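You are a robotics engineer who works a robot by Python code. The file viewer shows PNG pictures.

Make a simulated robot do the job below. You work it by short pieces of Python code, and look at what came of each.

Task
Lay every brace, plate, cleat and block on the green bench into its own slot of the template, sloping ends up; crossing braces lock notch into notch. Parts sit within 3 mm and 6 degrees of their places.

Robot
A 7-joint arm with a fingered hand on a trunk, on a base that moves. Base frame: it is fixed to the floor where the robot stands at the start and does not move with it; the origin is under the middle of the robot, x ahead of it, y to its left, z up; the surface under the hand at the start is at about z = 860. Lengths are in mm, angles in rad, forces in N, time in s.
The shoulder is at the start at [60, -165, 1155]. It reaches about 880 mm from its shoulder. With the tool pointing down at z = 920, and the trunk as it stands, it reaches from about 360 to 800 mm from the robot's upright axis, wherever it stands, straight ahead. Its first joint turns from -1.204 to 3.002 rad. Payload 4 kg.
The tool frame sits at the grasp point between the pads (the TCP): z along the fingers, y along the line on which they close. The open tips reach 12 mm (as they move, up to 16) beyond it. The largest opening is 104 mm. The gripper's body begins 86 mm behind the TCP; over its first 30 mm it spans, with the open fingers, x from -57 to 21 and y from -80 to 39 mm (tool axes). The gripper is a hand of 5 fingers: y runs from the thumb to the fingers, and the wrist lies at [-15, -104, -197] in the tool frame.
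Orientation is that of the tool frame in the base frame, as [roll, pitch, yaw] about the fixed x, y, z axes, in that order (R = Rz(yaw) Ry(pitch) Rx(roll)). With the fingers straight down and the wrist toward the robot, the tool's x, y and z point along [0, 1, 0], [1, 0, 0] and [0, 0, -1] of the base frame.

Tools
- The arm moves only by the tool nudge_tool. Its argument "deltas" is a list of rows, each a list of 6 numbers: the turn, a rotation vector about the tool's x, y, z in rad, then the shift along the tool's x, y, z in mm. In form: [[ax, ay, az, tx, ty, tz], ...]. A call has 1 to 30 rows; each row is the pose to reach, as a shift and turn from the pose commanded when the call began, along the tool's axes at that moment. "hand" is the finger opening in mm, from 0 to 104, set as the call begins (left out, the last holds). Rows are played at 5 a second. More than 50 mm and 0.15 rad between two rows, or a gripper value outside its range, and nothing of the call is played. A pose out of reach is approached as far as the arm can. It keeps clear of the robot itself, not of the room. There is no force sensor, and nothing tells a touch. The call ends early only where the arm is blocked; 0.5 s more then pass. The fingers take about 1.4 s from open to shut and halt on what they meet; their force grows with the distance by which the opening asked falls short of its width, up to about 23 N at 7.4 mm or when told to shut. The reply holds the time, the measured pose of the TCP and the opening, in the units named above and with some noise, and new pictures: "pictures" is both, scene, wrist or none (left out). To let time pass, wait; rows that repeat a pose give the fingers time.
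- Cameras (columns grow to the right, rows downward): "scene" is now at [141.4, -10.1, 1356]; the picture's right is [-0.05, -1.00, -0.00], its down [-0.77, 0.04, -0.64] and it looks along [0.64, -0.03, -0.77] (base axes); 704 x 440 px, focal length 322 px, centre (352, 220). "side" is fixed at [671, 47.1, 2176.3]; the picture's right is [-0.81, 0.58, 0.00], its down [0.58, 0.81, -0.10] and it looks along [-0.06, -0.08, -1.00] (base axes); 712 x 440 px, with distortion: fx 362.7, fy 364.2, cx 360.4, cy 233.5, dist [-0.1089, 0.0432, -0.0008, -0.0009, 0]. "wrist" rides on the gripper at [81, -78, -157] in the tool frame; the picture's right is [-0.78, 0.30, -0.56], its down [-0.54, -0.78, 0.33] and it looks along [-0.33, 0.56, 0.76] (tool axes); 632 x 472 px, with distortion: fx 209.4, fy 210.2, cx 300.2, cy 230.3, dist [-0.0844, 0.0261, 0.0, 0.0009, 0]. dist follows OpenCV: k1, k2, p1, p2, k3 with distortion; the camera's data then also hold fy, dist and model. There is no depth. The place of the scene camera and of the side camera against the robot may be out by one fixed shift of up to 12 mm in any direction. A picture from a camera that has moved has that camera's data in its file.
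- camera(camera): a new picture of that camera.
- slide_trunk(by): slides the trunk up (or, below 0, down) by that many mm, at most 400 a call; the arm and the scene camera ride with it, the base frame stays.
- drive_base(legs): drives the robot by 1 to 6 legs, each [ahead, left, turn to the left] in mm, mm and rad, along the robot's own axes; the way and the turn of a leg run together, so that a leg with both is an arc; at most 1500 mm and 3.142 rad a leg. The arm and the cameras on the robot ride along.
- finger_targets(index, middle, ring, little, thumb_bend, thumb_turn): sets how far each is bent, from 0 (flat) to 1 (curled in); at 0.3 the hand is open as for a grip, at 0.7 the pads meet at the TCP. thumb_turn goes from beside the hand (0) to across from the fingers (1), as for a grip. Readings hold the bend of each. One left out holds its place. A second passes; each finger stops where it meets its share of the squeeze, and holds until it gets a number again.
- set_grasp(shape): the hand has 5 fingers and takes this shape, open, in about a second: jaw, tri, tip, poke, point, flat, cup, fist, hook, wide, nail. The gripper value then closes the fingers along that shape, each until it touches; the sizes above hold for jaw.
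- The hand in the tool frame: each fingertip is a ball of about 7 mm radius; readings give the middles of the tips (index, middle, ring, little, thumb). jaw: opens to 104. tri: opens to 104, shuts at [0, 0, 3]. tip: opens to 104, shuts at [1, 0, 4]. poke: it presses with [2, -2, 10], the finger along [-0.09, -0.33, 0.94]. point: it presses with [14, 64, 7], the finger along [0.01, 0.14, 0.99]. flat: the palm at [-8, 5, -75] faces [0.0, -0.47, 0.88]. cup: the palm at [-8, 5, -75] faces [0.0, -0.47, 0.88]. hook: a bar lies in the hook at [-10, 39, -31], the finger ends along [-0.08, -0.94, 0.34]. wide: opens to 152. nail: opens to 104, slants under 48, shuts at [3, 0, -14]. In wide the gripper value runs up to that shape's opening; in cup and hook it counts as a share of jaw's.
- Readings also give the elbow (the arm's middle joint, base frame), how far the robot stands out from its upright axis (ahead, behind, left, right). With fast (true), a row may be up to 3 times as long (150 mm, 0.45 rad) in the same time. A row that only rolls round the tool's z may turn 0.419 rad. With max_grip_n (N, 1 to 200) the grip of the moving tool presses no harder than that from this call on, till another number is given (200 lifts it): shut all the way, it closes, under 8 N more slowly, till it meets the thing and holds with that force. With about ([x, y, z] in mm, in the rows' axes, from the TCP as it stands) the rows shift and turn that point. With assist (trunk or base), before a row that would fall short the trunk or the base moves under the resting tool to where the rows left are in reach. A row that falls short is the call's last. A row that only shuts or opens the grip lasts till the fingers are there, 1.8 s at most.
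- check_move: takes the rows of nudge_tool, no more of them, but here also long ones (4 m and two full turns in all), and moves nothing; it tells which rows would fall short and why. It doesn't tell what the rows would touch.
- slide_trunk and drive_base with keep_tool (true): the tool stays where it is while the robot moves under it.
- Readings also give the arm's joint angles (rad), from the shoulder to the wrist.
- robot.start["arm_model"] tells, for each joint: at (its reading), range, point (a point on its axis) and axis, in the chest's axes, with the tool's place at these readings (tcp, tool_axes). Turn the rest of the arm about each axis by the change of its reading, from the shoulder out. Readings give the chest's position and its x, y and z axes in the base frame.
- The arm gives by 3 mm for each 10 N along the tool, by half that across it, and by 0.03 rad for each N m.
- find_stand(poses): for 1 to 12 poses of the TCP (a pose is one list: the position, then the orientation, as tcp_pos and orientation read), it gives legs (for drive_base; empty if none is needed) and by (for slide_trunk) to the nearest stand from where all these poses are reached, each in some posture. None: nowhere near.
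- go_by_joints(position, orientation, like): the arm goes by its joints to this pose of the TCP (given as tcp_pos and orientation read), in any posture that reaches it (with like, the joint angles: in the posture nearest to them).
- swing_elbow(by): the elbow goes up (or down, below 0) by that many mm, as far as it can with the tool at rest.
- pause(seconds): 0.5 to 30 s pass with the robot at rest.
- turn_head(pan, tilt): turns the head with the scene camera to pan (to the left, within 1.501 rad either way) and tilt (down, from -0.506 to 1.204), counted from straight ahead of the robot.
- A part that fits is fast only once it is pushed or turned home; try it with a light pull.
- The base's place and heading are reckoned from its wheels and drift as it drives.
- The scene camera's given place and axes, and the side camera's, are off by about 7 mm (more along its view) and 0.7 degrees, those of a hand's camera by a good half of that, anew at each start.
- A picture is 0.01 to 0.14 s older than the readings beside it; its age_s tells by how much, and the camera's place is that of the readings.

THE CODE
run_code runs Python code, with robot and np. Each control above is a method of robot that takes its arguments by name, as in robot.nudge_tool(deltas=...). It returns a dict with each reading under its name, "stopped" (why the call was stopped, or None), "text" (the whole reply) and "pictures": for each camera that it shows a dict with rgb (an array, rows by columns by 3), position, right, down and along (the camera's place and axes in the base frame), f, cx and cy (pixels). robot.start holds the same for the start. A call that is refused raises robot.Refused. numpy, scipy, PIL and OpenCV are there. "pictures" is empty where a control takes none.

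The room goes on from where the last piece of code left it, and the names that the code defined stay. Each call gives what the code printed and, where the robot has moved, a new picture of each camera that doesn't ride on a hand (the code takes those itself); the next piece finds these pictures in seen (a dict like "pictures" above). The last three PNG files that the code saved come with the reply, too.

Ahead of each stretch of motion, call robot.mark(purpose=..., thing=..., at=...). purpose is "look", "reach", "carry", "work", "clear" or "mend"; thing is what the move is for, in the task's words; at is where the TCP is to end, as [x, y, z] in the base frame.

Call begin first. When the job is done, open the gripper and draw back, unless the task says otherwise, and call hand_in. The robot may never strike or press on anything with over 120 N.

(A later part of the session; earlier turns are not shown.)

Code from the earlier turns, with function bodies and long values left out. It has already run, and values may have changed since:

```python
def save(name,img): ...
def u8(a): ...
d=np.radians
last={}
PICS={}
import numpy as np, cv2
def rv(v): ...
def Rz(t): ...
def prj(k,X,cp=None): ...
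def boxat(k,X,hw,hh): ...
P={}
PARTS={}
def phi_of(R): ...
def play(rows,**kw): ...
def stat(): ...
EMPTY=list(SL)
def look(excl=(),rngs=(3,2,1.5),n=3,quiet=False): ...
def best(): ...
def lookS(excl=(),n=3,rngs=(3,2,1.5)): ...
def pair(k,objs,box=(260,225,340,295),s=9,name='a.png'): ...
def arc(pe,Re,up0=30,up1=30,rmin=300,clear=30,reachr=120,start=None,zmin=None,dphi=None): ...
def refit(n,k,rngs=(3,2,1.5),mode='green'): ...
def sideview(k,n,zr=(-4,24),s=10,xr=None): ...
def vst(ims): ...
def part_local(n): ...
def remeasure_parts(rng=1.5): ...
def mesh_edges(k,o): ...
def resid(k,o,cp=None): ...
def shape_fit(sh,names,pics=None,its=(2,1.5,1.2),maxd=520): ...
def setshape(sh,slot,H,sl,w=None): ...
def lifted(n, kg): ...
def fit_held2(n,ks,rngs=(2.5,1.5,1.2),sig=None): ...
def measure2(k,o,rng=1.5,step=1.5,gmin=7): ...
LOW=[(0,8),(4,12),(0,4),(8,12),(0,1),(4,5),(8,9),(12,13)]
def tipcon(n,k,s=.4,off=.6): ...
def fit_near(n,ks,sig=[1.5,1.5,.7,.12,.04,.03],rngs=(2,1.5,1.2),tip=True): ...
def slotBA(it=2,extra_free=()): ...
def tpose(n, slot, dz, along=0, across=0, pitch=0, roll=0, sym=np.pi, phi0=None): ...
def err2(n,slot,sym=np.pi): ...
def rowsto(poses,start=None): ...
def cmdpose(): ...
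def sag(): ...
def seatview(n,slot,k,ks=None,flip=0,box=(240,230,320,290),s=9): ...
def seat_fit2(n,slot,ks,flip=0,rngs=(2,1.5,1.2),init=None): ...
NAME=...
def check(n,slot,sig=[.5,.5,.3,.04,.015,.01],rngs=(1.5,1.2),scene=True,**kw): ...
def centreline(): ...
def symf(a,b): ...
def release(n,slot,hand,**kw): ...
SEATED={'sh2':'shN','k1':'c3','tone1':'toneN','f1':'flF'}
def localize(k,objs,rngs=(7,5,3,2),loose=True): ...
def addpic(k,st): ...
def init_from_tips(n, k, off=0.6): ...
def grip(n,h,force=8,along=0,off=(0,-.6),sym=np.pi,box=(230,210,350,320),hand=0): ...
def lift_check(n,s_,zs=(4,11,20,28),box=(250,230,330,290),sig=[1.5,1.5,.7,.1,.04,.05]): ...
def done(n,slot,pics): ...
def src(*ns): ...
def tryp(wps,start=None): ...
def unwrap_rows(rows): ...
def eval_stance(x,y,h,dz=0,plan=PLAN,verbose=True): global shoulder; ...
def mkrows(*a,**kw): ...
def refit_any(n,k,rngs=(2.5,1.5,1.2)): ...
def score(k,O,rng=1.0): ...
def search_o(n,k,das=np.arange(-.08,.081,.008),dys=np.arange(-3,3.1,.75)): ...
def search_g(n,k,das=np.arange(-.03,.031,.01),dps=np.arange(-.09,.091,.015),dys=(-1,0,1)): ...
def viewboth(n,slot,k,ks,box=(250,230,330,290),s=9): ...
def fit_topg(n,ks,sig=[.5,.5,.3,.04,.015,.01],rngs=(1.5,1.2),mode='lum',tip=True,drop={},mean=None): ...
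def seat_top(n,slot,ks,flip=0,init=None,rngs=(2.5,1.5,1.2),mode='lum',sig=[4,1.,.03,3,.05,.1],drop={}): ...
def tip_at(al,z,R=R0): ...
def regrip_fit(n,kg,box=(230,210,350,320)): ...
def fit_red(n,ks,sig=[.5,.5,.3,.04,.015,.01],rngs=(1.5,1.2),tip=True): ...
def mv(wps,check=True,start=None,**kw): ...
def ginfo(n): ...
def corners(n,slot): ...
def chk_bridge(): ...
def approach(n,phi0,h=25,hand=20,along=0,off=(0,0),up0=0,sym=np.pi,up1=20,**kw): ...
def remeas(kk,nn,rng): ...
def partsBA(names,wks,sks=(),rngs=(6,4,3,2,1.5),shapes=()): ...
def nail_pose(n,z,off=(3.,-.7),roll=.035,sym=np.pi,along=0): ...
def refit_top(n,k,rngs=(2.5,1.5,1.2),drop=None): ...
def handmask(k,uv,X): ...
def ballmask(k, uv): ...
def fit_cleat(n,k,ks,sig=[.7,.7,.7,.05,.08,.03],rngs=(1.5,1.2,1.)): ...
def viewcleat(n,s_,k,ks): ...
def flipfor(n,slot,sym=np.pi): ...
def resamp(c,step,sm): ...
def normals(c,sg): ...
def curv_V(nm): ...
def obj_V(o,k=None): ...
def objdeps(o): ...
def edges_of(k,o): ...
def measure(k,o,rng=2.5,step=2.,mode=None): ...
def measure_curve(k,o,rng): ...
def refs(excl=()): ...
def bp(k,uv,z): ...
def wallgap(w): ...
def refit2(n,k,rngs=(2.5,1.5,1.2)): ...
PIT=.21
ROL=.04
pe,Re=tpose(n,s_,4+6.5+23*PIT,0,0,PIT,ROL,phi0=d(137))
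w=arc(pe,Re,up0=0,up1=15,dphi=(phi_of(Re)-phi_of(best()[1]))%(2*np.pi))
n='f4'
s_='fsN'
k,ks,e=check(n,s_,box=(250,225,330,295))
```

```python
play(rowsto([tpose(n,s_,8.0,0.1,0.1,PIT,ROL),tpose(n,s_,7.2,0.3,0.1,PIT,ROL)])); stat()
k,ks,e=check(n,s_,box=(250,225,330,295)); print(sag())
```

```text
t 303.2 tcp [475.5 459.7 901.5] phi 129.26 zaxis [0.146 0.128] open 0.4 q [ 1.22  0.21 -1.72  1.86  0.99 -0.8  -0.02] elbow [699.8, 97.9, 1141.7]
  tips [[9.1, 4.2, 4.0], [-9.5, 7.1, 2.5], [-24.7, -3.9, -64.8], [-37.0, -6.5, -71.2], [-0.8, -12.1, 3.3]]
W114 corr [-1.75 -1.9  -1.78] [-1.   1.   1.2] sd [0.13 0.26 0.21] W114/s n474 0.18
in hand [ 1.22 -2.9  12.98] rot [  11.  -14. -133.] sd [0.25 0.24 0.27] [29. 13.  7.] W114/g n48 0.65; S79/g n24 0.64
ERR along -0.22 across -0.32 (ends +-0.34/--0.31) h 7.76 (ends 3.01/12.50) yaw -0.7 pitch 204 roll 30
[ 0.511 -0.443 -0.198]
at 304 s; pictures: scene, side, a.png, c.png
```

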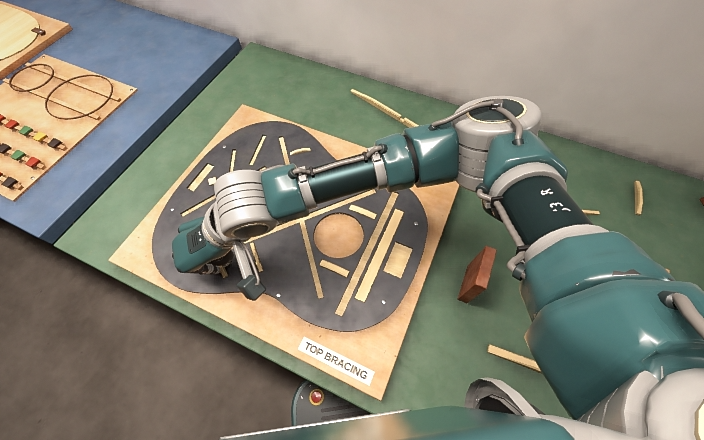

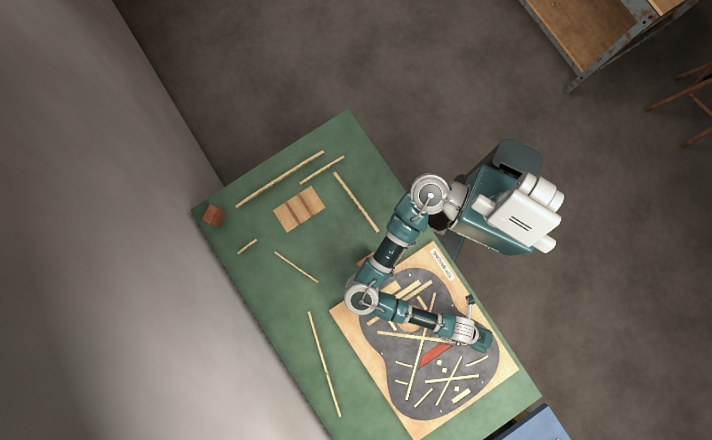

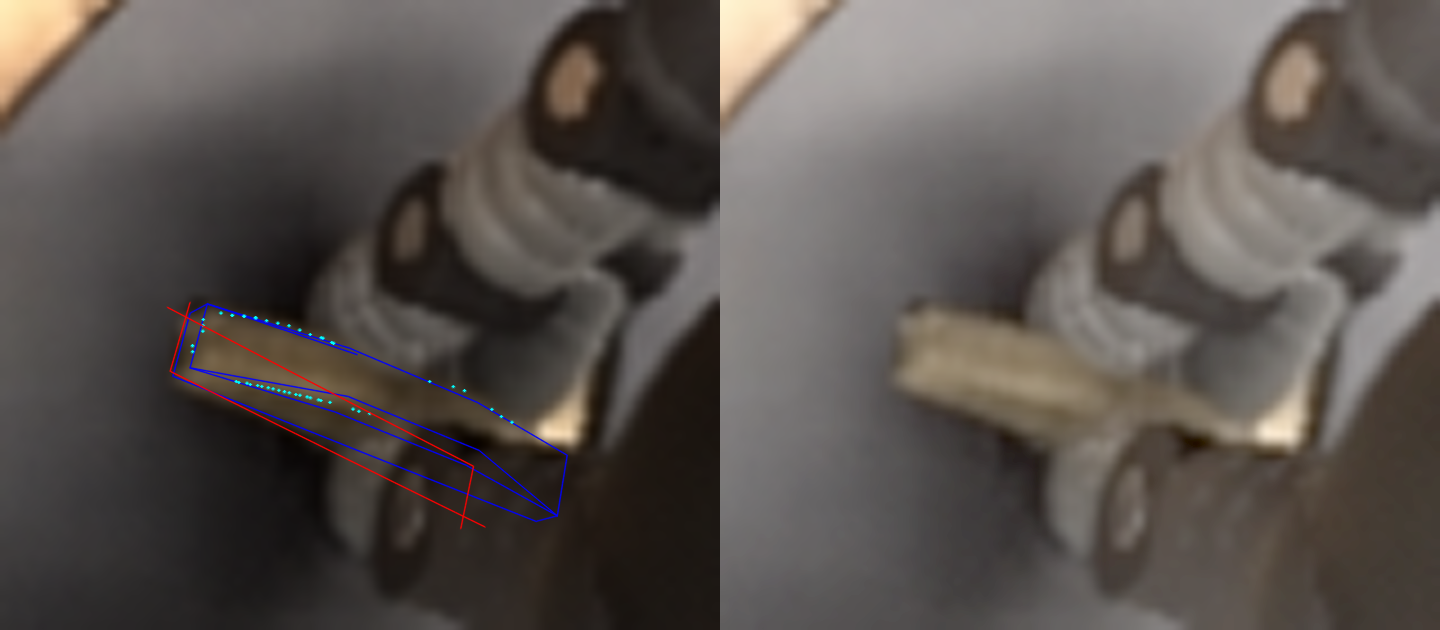

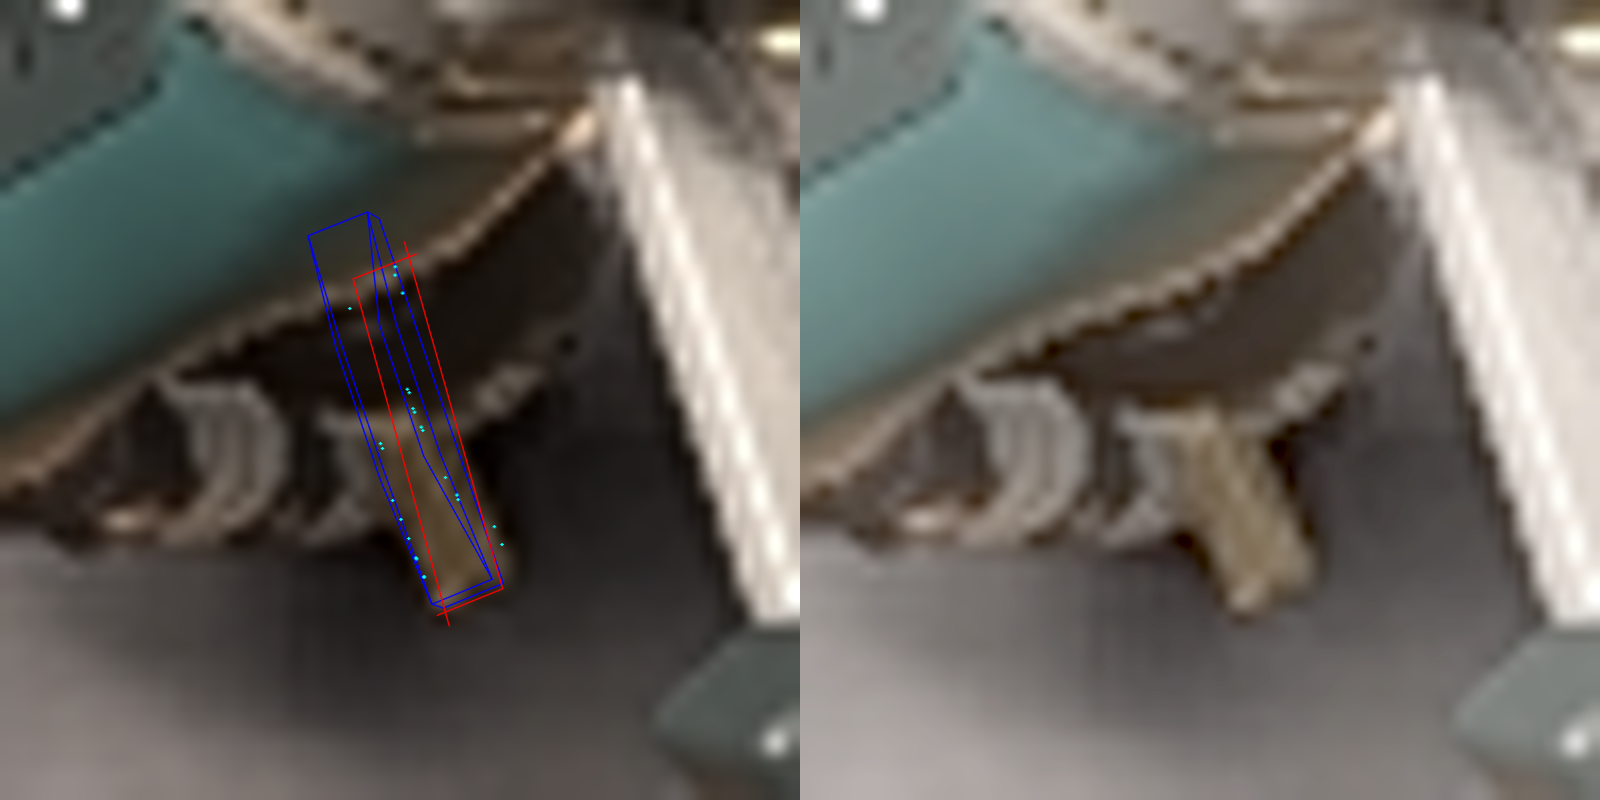

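```python
play(rowsto([tpose(n,s_,7.0,0.3,0.0,PIT,ROL)])); stat(); print(sag())
k,ks=release(n,s_,10,box=(250,225,330,295))
```

```text
t 304.2 tcp [475.2 459.8 901.4] phi 129.24 zaxis [0.157 0.122] open 0.4 q [ 1.22  0.2  -1.73  1.86  0.98 -0.82 -0.01] elbow [700.3, 99.5, 1143.2]
  tips [[9.1, 4.2, 4.0], [-9.5, 7.1, 2.5], [-24.7, -3.9, -64.8], [-37.0, -6.5, -71.2], [-0.8, -12.1, 3.3]]
[ 0.846 -0.196  0.711]
t 305.7 tcp [475.1 459.5 901.1] phi 129.18 zaxis [0.157 0.121] open 9.2 q [ 1.22  0.2  -1.73  1.86  0.98 -0.82 -0.01] elbow [700.3, 99.5, 1143.2]
  tips [[8.1, 13.1, 3.9], [-7.7, 11.4, 4.1], [-25.5, -5.6, -62.2], [-37.0, -6.9, -68.1], [-0.8, -14.2, 2.6]]
W115 corr [-2.02 -3.34 -2.6 ] [-1.2  1.3  1.1] sd [0.13 0.25 0.21] W115/s n480 0.17
SEAT f4 along -0.47 across 0.55 dz 3.93 (ends 3.36 4.49) yaw 49 roll 17 sd dz 1.87 end 1.64 W115/p n42 0.51; S80/p n27 0.72
at 306 s; pictures: scene, side, a.png, c.png
```

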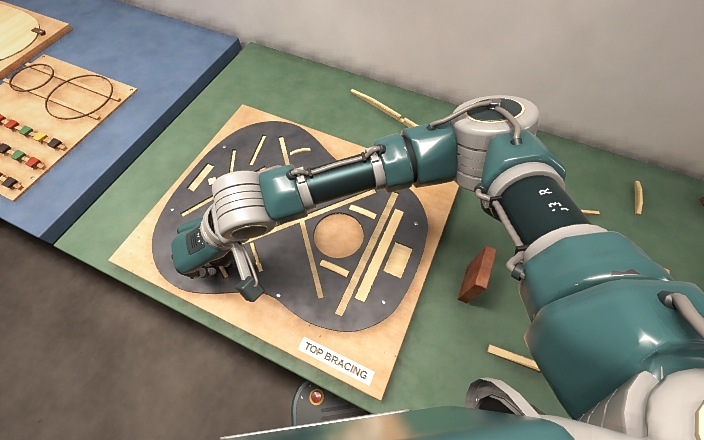

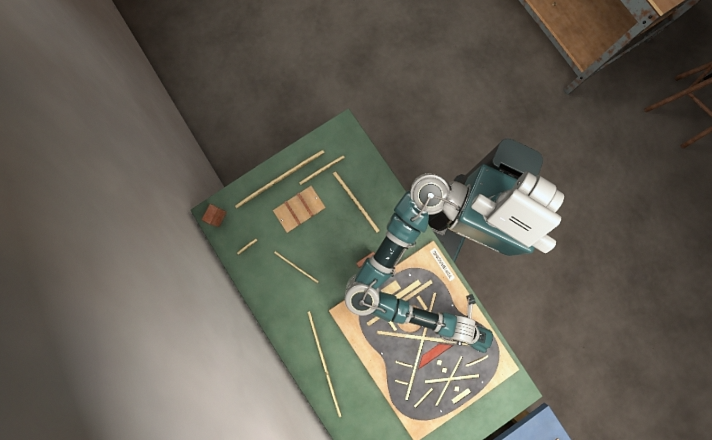

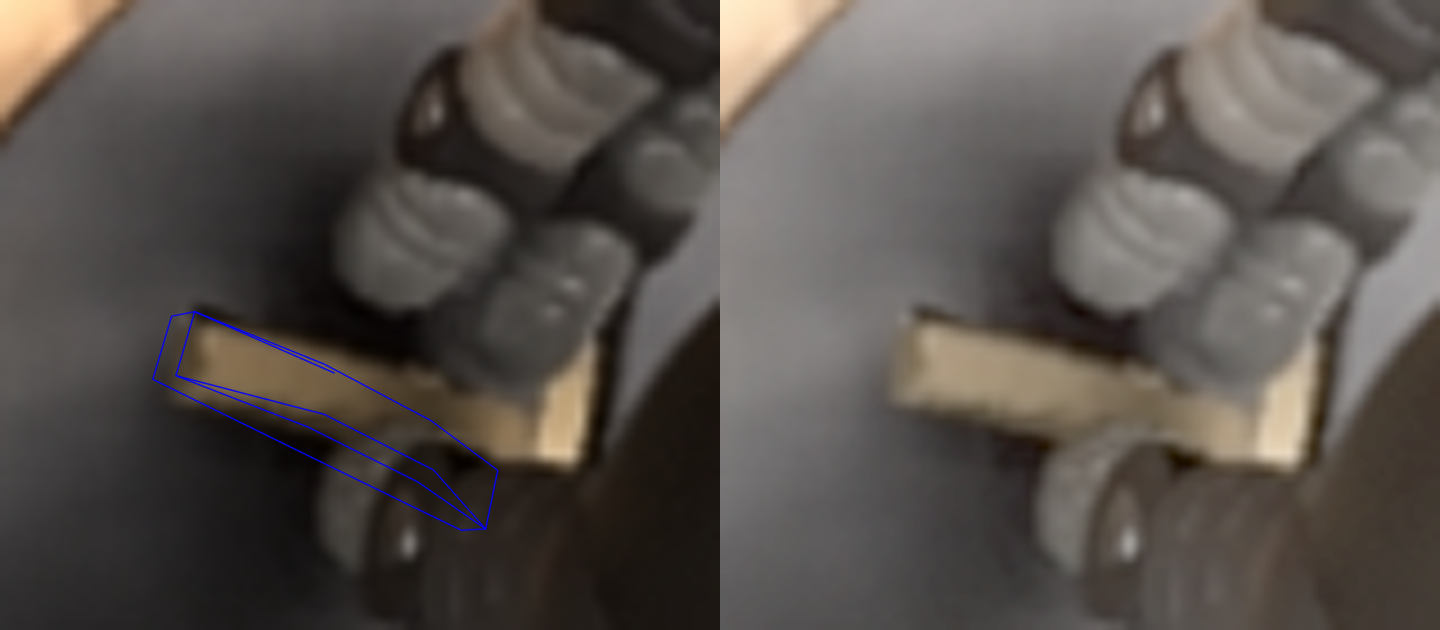

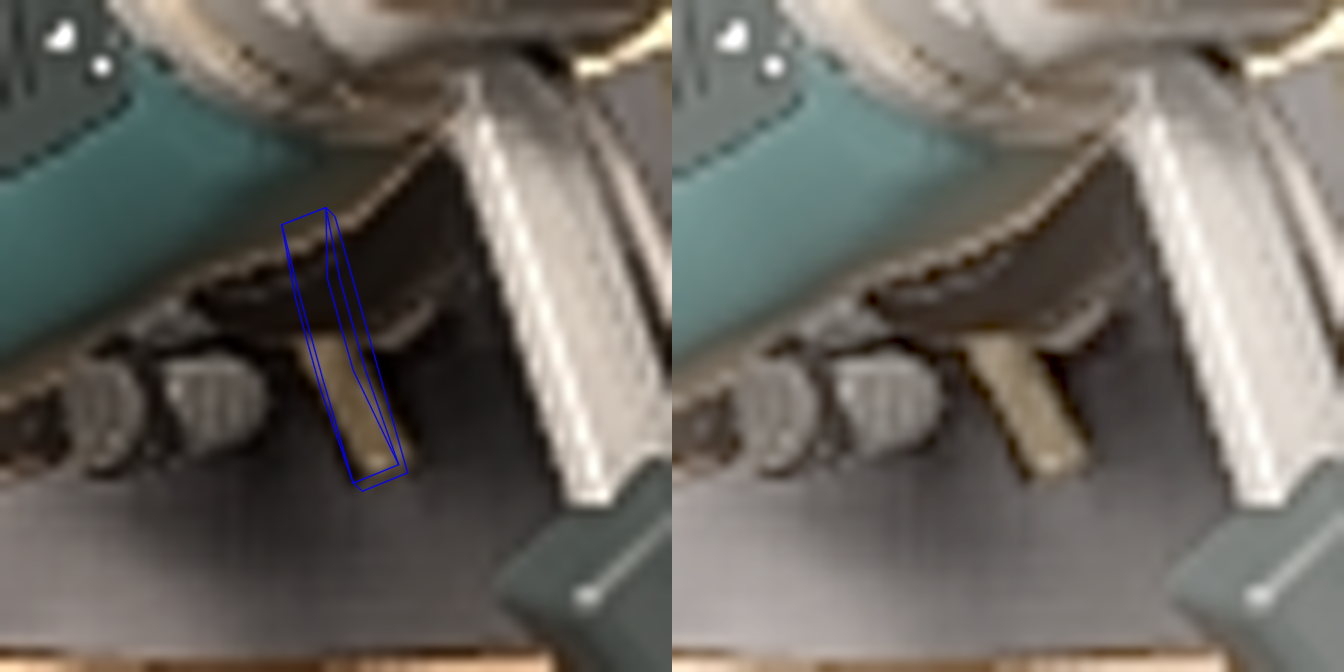

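```python
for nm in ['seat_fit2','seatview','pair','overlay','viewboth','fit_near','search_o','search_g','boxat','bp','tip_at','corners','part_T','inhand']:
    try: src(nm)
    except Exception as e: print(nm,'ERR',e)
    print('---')
print(PARTS['f4'],P['h_f4'])
from PIL import Image
def crop(k,box,sc,gam=.6):
    im=PICS[k]['rgb'] if isinstance(PICS,dict) else None
    a=im[box[1]:box[3],box[0]:box[2]].astype(float)/255
    a=(np.clip(a/a.max(),0,1)**gam*255).astype(np.uint8)
    return cv2.resize(a,None,fx=sc,fy=sc,interpolation=cv2.INTER_CUBIC)
print(type(PICS),list(PICS[k].keys()) if isinstance(PICS,dict) else None)
```

```text
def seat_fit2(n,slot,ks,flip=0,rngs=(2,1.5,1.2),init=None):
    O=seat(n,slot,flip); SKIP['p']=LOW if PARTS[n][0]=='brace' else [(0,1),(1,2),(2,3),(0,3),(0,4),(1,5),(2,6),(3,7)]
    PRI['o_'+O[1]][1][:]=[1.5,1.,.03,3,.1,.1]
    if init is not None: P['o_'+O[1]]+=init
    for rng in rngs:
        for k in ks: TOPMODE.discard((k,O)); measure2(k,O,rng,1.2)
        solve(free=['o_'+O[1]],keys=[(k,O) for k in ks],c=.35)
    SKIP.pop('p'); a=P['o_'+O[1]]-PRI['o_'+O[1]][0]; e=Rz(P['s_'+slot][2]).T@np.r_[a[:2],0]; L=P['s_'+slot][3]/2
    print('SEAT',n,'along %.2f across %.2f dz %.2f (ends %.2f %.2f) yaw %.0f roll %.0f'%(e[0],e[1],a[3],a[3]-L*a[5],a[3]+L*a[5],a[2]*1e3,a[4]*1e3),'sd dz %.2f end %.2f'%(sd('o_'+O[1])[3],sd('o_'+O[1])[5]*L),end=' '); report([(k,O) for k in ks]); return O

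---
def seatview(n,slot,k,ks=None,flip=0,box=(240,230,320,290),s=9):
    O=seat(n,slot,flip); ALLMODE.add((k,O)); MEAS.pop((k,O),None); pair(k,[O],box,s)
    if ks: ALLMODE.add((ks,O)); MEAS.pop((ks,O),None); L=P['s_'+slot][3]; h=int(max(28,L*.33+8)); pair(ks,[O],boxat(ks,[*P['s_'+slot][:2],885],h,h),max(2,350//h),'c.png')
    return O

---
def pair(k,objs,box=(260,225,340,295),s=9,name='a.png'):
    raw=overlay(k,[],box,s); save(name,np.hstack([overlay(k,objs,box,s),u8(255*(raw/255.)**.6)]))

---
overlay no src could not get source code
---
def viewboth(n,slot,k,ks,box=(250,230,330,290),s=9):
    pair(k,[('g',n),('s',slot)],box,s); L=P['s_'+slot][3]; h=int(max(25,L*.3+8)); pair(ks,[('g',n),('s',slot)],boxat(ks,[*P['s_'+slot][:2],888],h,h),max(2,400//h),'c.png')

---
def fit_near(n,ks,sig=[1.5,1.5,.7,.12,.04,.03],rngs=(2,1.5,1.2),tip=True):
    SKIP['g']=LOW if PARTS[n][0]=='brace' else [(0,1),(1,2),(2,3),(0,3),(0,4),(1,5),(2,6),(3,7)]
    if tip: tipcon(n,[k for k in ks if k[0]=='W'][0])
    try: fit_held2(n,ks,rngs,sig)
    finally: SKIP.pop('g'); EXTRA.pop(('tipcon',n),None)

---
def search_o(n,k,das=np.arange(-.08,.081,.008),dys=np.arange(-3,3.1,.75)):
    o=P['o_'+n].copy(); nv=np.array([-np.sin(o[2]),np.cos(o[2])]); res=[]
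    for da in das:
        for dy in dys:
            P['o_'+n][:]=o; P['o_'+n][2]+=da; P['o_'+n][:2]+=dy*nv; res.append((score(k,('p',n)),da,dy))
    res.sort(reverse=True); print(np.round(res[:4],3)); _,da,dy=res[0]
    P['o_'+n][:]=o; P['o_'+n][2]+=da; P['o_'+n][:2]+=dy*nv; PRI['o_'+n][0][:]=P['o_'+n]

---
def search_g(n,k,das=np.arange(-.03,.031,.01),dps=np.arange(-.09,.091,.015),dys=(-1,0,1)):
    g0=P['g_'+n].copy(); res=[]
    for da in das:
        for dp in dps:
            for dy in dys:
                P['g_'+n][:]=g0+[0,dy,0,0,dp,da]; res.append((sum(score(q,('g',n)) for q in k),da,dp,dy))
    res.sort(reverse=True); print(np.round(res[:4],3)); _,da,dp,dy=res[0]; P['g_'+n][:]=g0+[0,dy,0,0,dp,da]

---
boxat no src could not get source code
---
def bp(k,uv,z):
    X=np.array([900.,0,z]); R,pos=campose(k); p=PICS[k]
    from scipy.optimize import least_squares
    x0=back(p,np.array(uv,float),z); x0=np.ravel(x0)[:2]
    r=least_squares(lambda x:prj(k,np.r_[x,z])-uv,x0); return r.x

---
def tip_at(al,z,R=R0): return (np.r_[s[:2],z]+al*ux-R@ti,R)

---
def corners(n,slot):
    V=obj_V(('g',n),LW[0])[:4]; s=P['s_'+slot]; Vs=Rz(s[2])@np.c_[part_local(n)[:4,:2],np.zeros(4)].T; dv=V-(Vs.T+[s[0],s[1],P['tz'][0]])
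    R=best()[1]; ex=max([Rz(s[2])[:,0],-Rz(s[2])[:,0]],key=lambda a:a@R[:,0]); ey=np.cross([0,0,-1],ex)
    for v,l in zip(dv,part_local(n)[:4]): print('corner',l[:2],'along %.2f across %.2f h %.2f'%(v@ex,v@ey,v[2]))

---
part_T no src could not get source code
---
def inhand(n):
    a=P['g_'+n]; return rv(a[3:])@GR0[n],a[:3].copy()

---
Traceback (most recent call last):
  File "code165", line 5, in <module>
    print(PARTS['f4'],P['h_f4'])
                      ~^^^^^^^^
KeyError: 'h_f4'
at 306 s; pictures: none, as the robot has not moved
```

```python
print(PARTS['f4'],[q for q in P if q.startswith('h_')],part_local('f4'))
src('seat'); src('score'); 
print(PICS[k].keys())
def crop(k,box,sc,gam=.6):
    im=PICS[k]['rgb']
    a=im[box[1]:box[3],box[0]:box[2]].astype(float)/255
    a=(np.clip(a/a.max(),0,1)**gam*255).astype(np.uint8)
    return cv2.resize(a,None,fx=sc,fy=sc,interpolation=cv2.INTER_CUBIC)
k2=look(excl=[s_])
pair(k2,[('s',s_)],(255,240,335,295),10,'a.png')
save('b.png',np.vstack([crop('W114',(255,250,335,290),16),crop(k2,(255,250,335,290),16)]))
```

```text
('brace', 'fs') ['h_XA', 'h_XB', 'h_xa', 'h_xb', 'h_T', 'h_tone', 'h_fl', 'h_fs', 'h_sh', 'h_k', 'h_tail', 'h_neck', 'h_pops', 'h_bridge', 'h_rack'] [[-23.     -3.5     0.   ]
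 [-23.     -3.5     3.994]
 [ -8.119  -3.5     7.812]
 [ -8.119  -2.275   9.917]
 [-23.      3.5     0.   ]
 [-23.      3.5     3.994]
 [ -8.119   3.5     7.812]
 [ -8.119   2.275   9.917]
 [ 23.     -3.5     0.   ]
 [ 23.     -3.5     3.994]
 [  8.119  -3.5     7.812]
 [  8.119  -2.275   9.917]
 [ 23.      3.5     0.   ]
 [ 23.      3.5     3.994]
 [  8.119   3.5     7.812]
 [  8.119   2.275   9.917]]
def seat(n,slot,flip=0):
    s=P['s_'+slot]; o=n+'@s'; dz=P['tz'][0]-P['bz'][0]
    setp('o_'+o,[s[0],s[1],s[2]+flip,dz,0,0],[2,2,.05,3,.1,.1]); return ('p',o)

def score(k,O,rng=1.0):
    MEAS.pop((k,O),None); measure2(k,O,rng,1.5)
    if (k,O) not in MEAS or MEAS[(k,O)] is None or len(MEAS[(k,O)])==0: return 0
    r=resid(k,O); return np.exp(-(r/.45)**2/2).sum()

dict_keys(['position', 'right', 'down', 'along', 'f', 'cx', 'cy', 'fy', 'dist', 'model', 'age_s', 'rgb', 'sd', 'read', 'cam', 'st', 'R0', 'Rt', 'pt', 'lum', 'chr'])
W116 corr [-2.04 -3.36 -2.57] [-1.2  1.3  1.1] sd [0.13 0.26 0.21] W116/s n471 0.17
at 306 s; pictures: a.png, b.png
```

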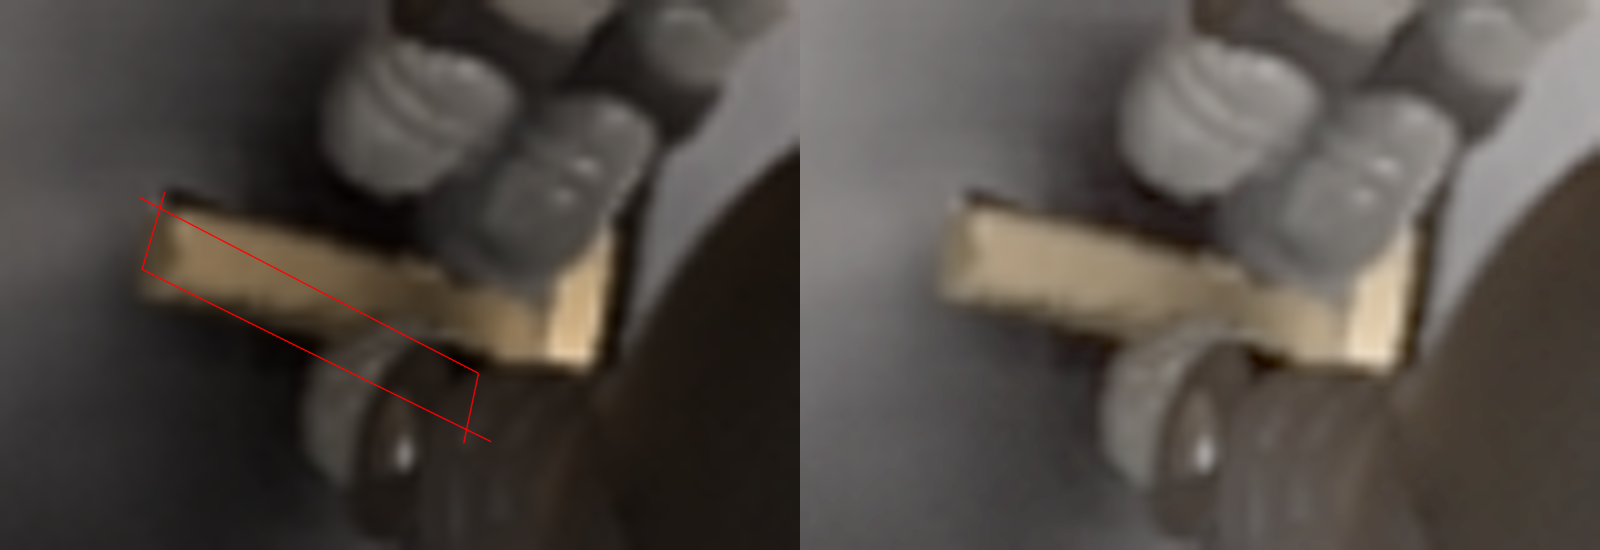

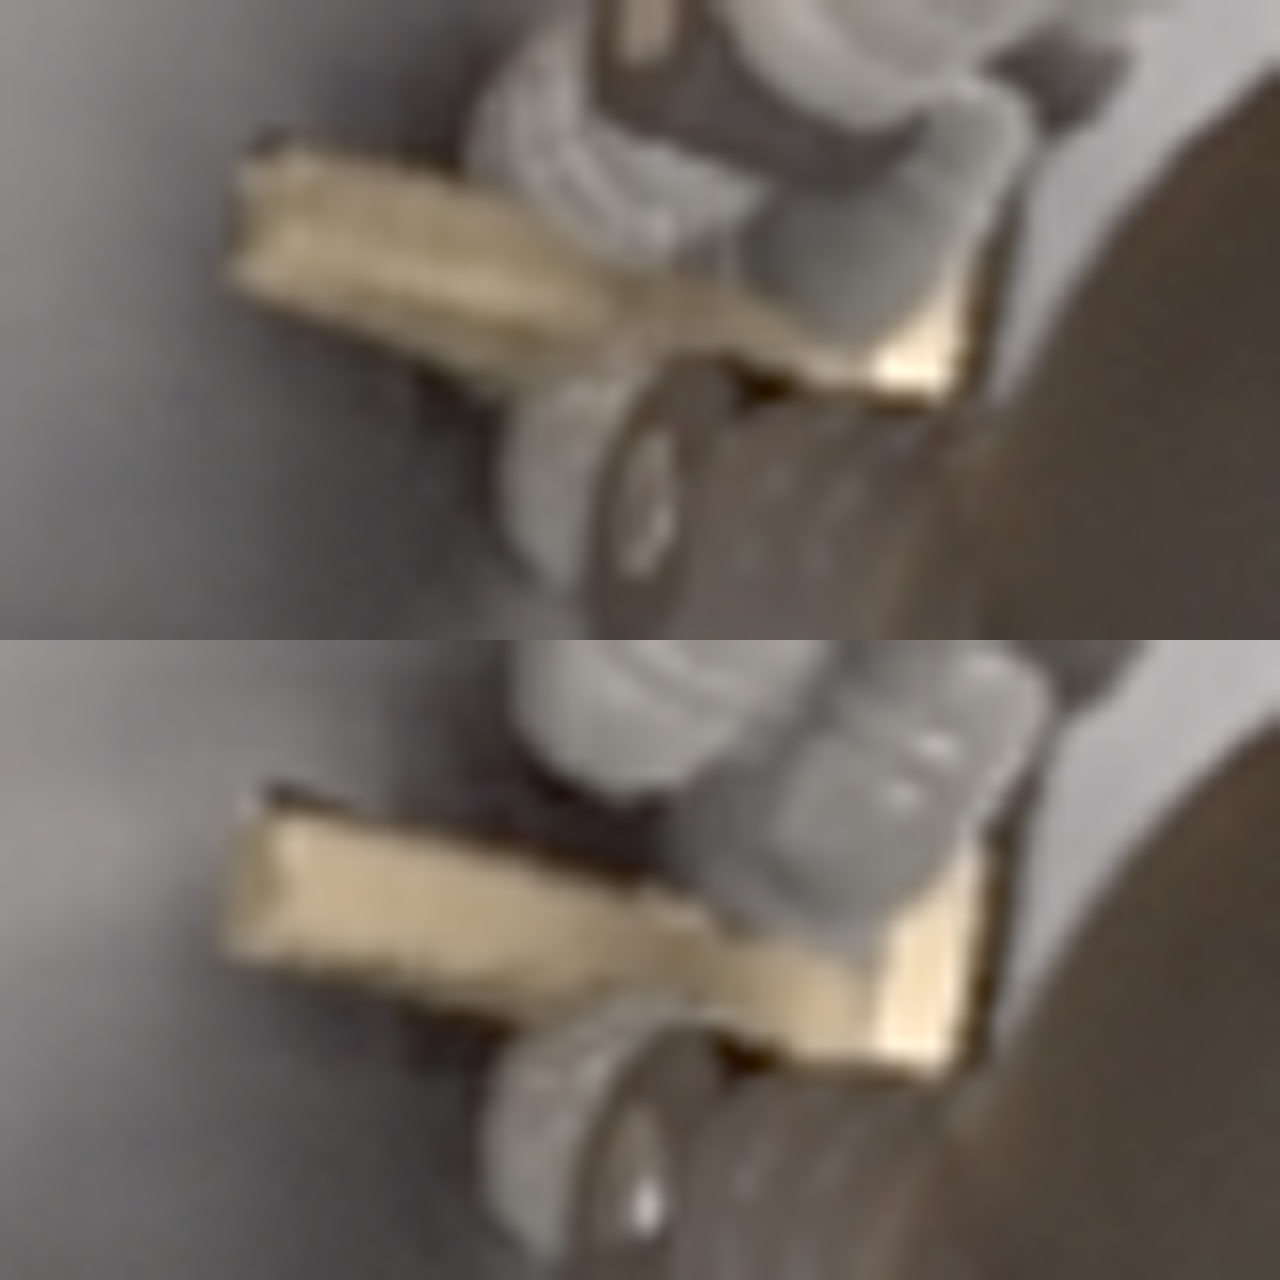

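```python
print(EMPTY,SEATED)
objs=[('s',q) for q in EMPTY]+[('s',q) for q in SEATED.values()]
pair(k2,objs,(240,220,360,310),6,'a.png')
ks2=lookS(excl=[s_])
pair(ks2,[('s',s_)],boxat(ks2,[*P['s_'+s_][:2],885],22,22),16,'c.png')
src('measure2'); print(LOW)
```

```text
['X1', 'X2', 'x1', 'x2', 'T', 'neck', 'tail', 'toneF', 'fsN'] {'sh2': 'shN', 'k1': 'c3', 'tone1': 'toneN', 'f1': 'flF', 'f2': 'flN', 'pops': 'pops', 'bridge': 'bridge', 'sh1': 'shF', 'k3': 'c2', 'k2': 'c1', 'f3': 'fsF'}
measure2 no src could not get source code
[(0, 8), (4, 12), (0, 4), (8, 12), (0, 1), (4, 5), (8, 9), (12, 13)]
at 306 s; pictures: a.png, c.png
```

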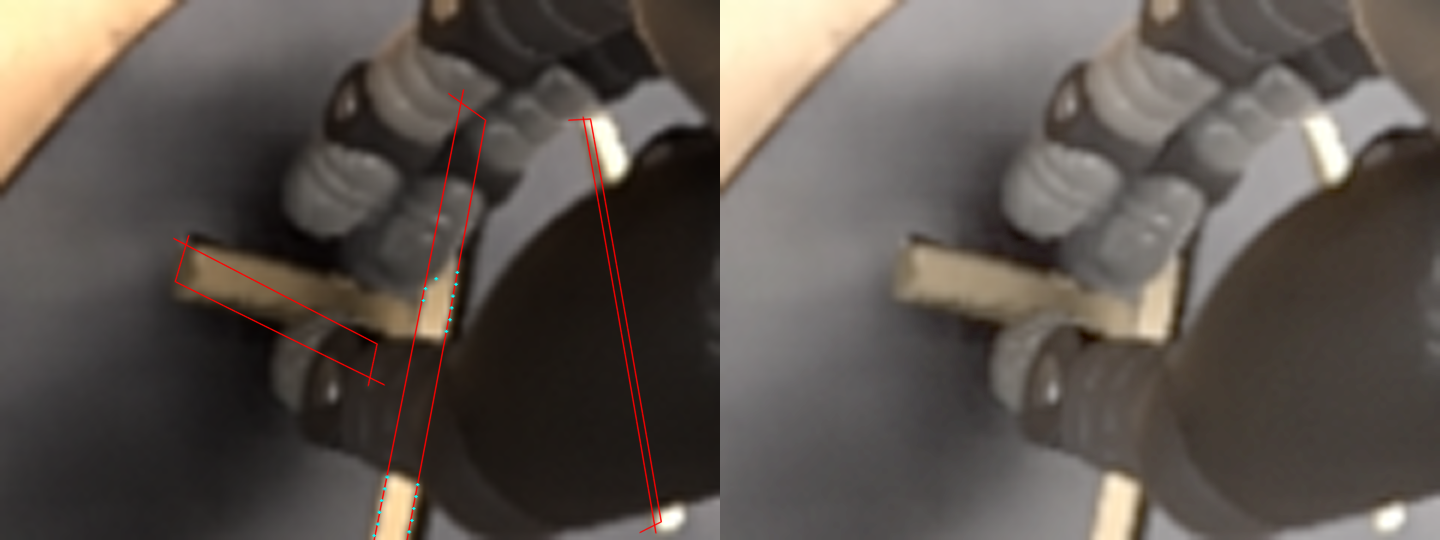

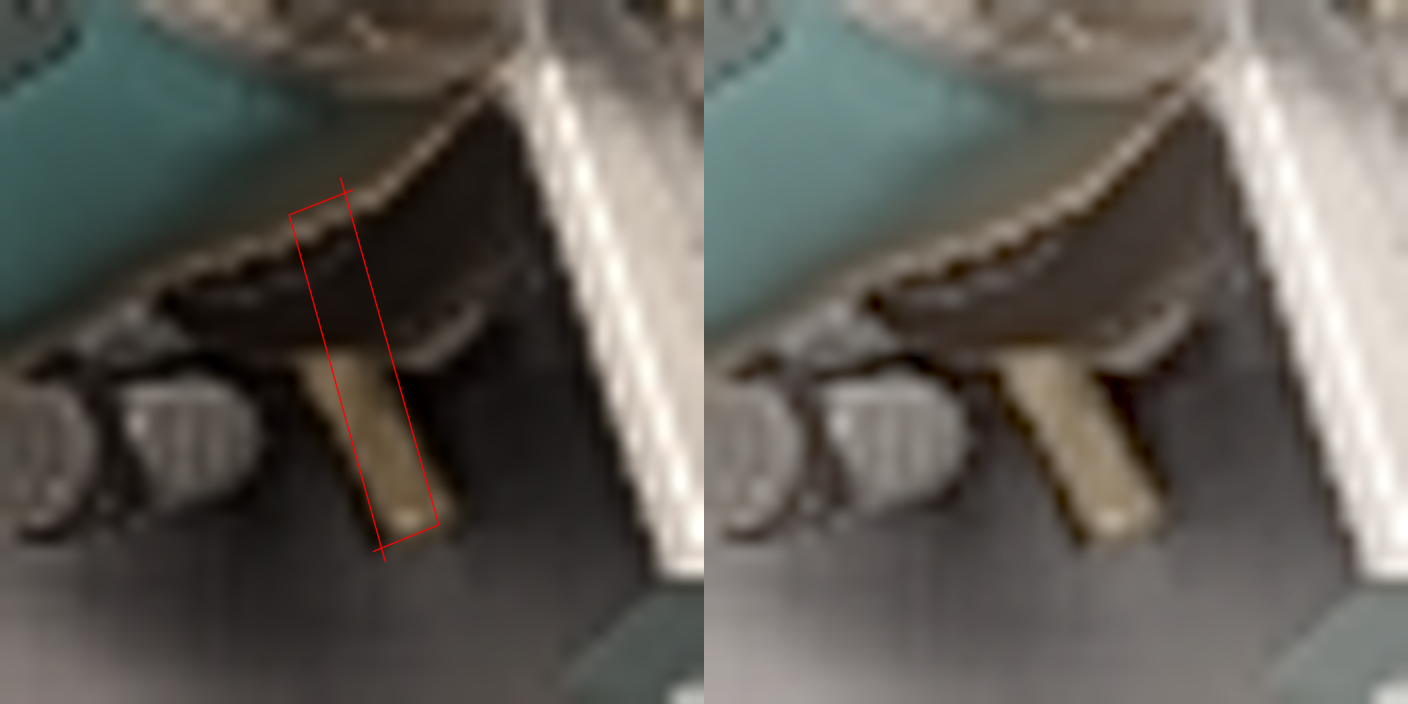

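```python
from scipy.optimize import minimize, differential_evolution
from scipy.spatial import ConvexHull
def woodmask(k,box,sc):
    im=PICS[k]['rgb'][box[1]:box[3],box[0]:box[2]].astype(np.float32)
    im=cv2.resize(im,None,fx=sc,fy=sc,interpolation=cv2.INTER_CUBIC)
    return im
bw=(262,252,318,286); bs=boxat(ks2,[*P['s_'+s_][:2],885],22,22); print(bs)
A=woodmask(k2,bw,16); B=woodmask(ks2,bs,16)
ya=(A[...,0]+A[...,1])/2-A[...,2]; yb=(B[...,0]+B[...,1])/2-B[...,2]
la=A.mean(2); lb=B.mean(2)
save('a.png',np.vstack([u8(np.clip(ya*5,0,255)),u8(np.clip(la*2,0,255))]))
save('b.png',np.hstack([u8(np.clip(yb*7,0,255)),u8(np.clip(lb*2.5,0,255))]))
p,R=best(); print(p,R, [ (R@np.array(t)+p).round(1) for t in last['fingertips']])
s=P['s_'+s_]; Ro=Rz(s[2]); ex=max([Ro[:,0],-Ro[:,0]],key=lambda a:a@R[:,0]); ey=np.cross([0,0,-1],ex); c0=np.r_[s[:2],P['tz'][0]]
for t in np.array(last['fingertips'])[[0,1,4]]:
    w=R@t+p-c0; print('tip along %.1f across %.1f h %.1f'%(w@ex,w@ey,w[2]))
```

```text
(200, 244, 244, 288)
[474.635 457.379 900.074] [[-0.758 -0.634  0.154]
 [-0.622  0.774  0.123]
 [-0.197 -0.003 -0.98 ]] [array([460.6, 461.8, 895. ]), array([474.1, 471.8, 898.4]), array([489.6, 460.1, 959.6]), array([497.2, 465.8, 969. ]), array([482.8, 447.9, 897.3])]
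tip along 7.4 across 16.6 h 15.4
tip along -9.2 across 13.6 h 18.8
tip along 2.4 across -9.1 h 17.7
at 306 s; pictures: a.png, b.png
```

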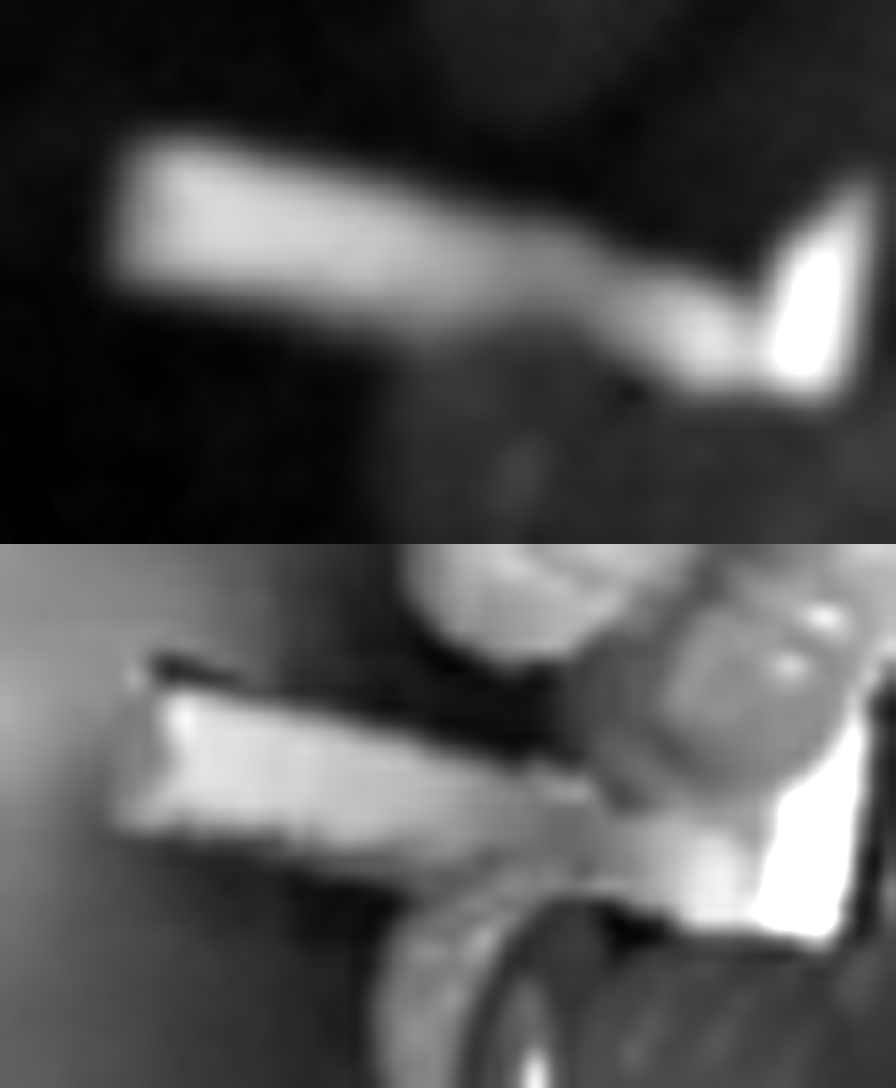

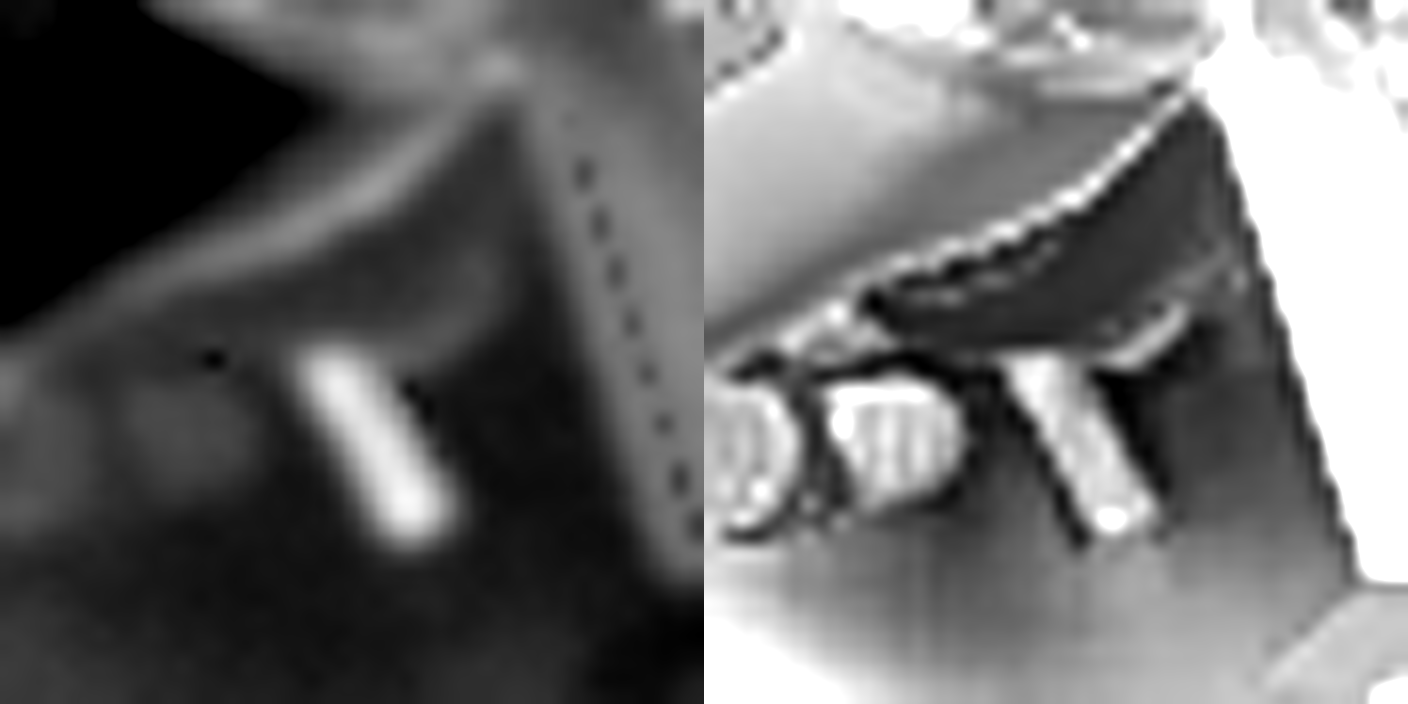

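```python
print(P['s_fsF'],P['s_fsN'],P['s_X1'],P['s_X2'])
def uv(box,sc,pts): return np.array(pts,float)/sc+[box[0]-.5,box[1]-.5]
# boundary points of the wood against the background (not against the hand)
Wp=uv(bw,16,[(160,690-544),(260,707-544),(360,730-544),(460,755-544),(550,772-544),(125,830-544),(220,840-544),(320,865-544),(400,885-544),(112,800-544),(128,730-544)])
Sp=uv(bs,16,[(1005-704,375),(1030-704,420),(1058-704,470),(1085-704,525),(1115-704,540),(1150-704,535),(1160-704,515),(1135-704,475),(1105-704,425),(1075-704,380)])
Vl=part_local('f4')
def poseV(x): # along, across, h, yaw, pitch, roll in the slot frame
    B_=np.c_[ex,-ey,[0,0,1]]
    Q=rv(np.array([0,0,-1.])*x[3])@rv(-ey*x[4])@rv(ex*x[5])@B_
    return c0+ex*x[0]+ey*x[1]+[0,0,x[2]]+Vl@Q.T
def sdist(k,V,pts):
    q=np.array([np.ravel(prj(k,v)) for v in V]) if False else np.array(prj(k,V)).reshape(-1,2)
    h=ConvexHull(q); return (pts@h.equations[:,:2].T+h.equations[:,2]).max(1)
def res(x): V=poseV(x); return np.r_[sdist(k2,V,Wp),sdist(ks2,V,Sp),(x-[0,0,5,0,0,0])/[20,20,20,3,3,5]]
from scipy.optimize import least_squares
rs=[]
rng=np.random.default_rng(0)
for i in range(60):
    x0=np.array([0,2,6,-.1,.1,0])+rng.normal(size=6)*[2,3,3,.15,.15,1.]
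    r=least_squares(res,x0); rs.append((r.cost,r.x))
rs.sort(key=lambda a:a[0]); seenx=[]
for c,x in rs:
    if all(np.abs(x-y).max()>.15 for y in seenx): seenx.append(x); V=poseV(x); print('%.2f'%c,x.round(2),'minh %.1f'%(V[:,2].min()-c0[2]))
    if len(seenx)>9: break
```

```text
[775.919 445.094  -0.893  46.596   7.526] [477.818 455.881  -2.321  46.59    7.596] [647.07  384.801  -2.463 390.896   9.141] [601.882 386.406   2.39  390.798  11.664]
0.68 [ 3.08  1.42  6.79 -0.21 -0.02 -0.1 ] minh 6.0
1.36 [ 3.    1.55 10.87 -0.19  0.19 -0.28] minh 5.6
1.37 [ 3.08  1.17 12.49 -0.17  0.28 -0.29] minh 5.1
1.54 [ 3.38  0.59 14.82 -0.12  0.51 -0.3 ] minh 2.7
1.61 [ 4.14 -0.8  16.75 -0.15  0.29  2.82] minh 4.7
1.74 [ 3.16 -0.32 14.78 -0.07  0.59  6.13] minh 1.6
7.13 [-1.22 -1.12  0.46 -0.09  0.16  1.31] minh -6.5
7.17 [-0.93 -1.67  1.96 -0.09  0.14  1.3 ] minh -4.6
7.26 [-1.41 -1.19 -0.18 -0.1   0.09  1.31] minh -5.7
7.35 [-1.5  -1.13 -0.28  0.06  0.63  1.25] minh -16.5
at 306 s; pictures: none, as the robot has not moved
```

```python
def res2(y): x=np.r_[y[0],y[1],4,y[2],0,0]; V=poseV(x); return np.r_[sdist(k2,V,Wp),sdist(ks2,V,Sp)]
r=least_squares(res2,[3,1.4,-.2]); print(r.cost,r.x,r.fun.round(1))
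def draw(k,V,box,sc):
    im=crop(k,box,sc).copy(); q=(np.array(prj(k,V)).reshape(-1,2)-[box[0]-.5,box[1]-.5])*sc
    E=[(0,8),(4,12),(0,4),(8,12),(0,1),(4,5),(8,9),(12,13),(1,5),(9,13),(1,2),(5,6),(2,10),(6,14),(10,9),(14,13),(3,7),(11,15),(3,11),(7,15),(1,3),(5,7),(9,11),(13,15)]
    for a,b in E: cv2.line(im,tuple(np.int32(q[a])),tuple(np.int32(q[b])),(0,0,255),1,cv2.LINE_AA)
    return im
xA=np.r_[r.x[0],r.x[1],4,r.x[2],0,0]; xB=rs[0][1]; xC=np.array([3,1.55,10.87,-.19,.19,-.28])
save('a.png',np.vstack([draw(k2,poseV(x),bw,12) for x in (xA,xB,xC)]))
save('b.png',np.hstack([draw(ks2,poseV(x),bs,11) for x in (xA,xB,xC)]))
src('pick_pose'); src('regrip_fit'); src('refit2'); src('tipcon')
```

```text
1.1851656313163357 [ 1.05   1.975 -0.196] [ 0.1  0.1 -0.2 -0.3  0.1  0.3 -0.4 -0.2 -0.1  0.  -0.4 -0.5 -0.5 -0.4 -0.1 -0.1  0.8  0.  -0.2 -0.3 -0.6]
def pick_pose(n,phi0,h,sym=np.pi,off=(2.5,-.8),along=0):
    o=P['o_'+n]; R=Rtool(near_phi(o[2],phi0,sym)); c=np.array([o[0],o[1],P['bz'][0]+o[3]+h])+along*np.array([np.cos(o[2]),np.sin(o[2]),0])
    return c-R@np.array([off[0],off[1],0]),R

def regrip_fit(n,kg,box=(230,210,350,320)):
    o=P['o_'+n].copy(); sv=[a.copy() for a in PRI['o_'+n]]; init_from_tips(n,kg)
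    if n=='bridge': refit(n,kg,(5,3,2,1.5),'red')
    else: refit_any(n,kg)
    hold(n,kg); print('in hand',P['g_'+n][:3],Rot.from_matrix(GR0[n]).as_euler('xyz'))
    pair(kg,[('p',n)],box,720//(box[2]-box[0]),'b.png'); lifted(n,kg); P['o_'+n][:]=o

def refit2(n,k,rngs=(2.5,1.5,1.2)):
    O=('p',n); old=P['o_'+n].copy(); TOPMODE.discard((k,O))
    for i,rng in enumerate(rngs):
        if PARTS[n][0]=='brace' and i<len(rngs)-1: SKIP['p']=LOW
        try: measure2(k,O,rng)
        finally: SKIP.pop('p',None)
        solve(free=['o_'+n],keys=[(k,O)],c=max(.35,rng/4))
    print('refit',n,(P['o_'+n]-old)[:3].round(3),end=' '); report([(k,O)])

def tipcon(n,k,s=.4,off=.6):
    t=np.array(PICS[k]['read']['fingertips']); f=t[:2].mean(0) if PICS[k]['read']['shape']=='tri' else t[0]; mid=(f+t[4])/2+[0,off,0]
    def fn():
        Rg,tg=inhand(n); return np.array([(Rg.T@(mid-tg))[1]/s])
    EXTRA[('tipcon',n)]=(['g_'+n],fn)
at 306 s; pictures: a.png, b.png
```

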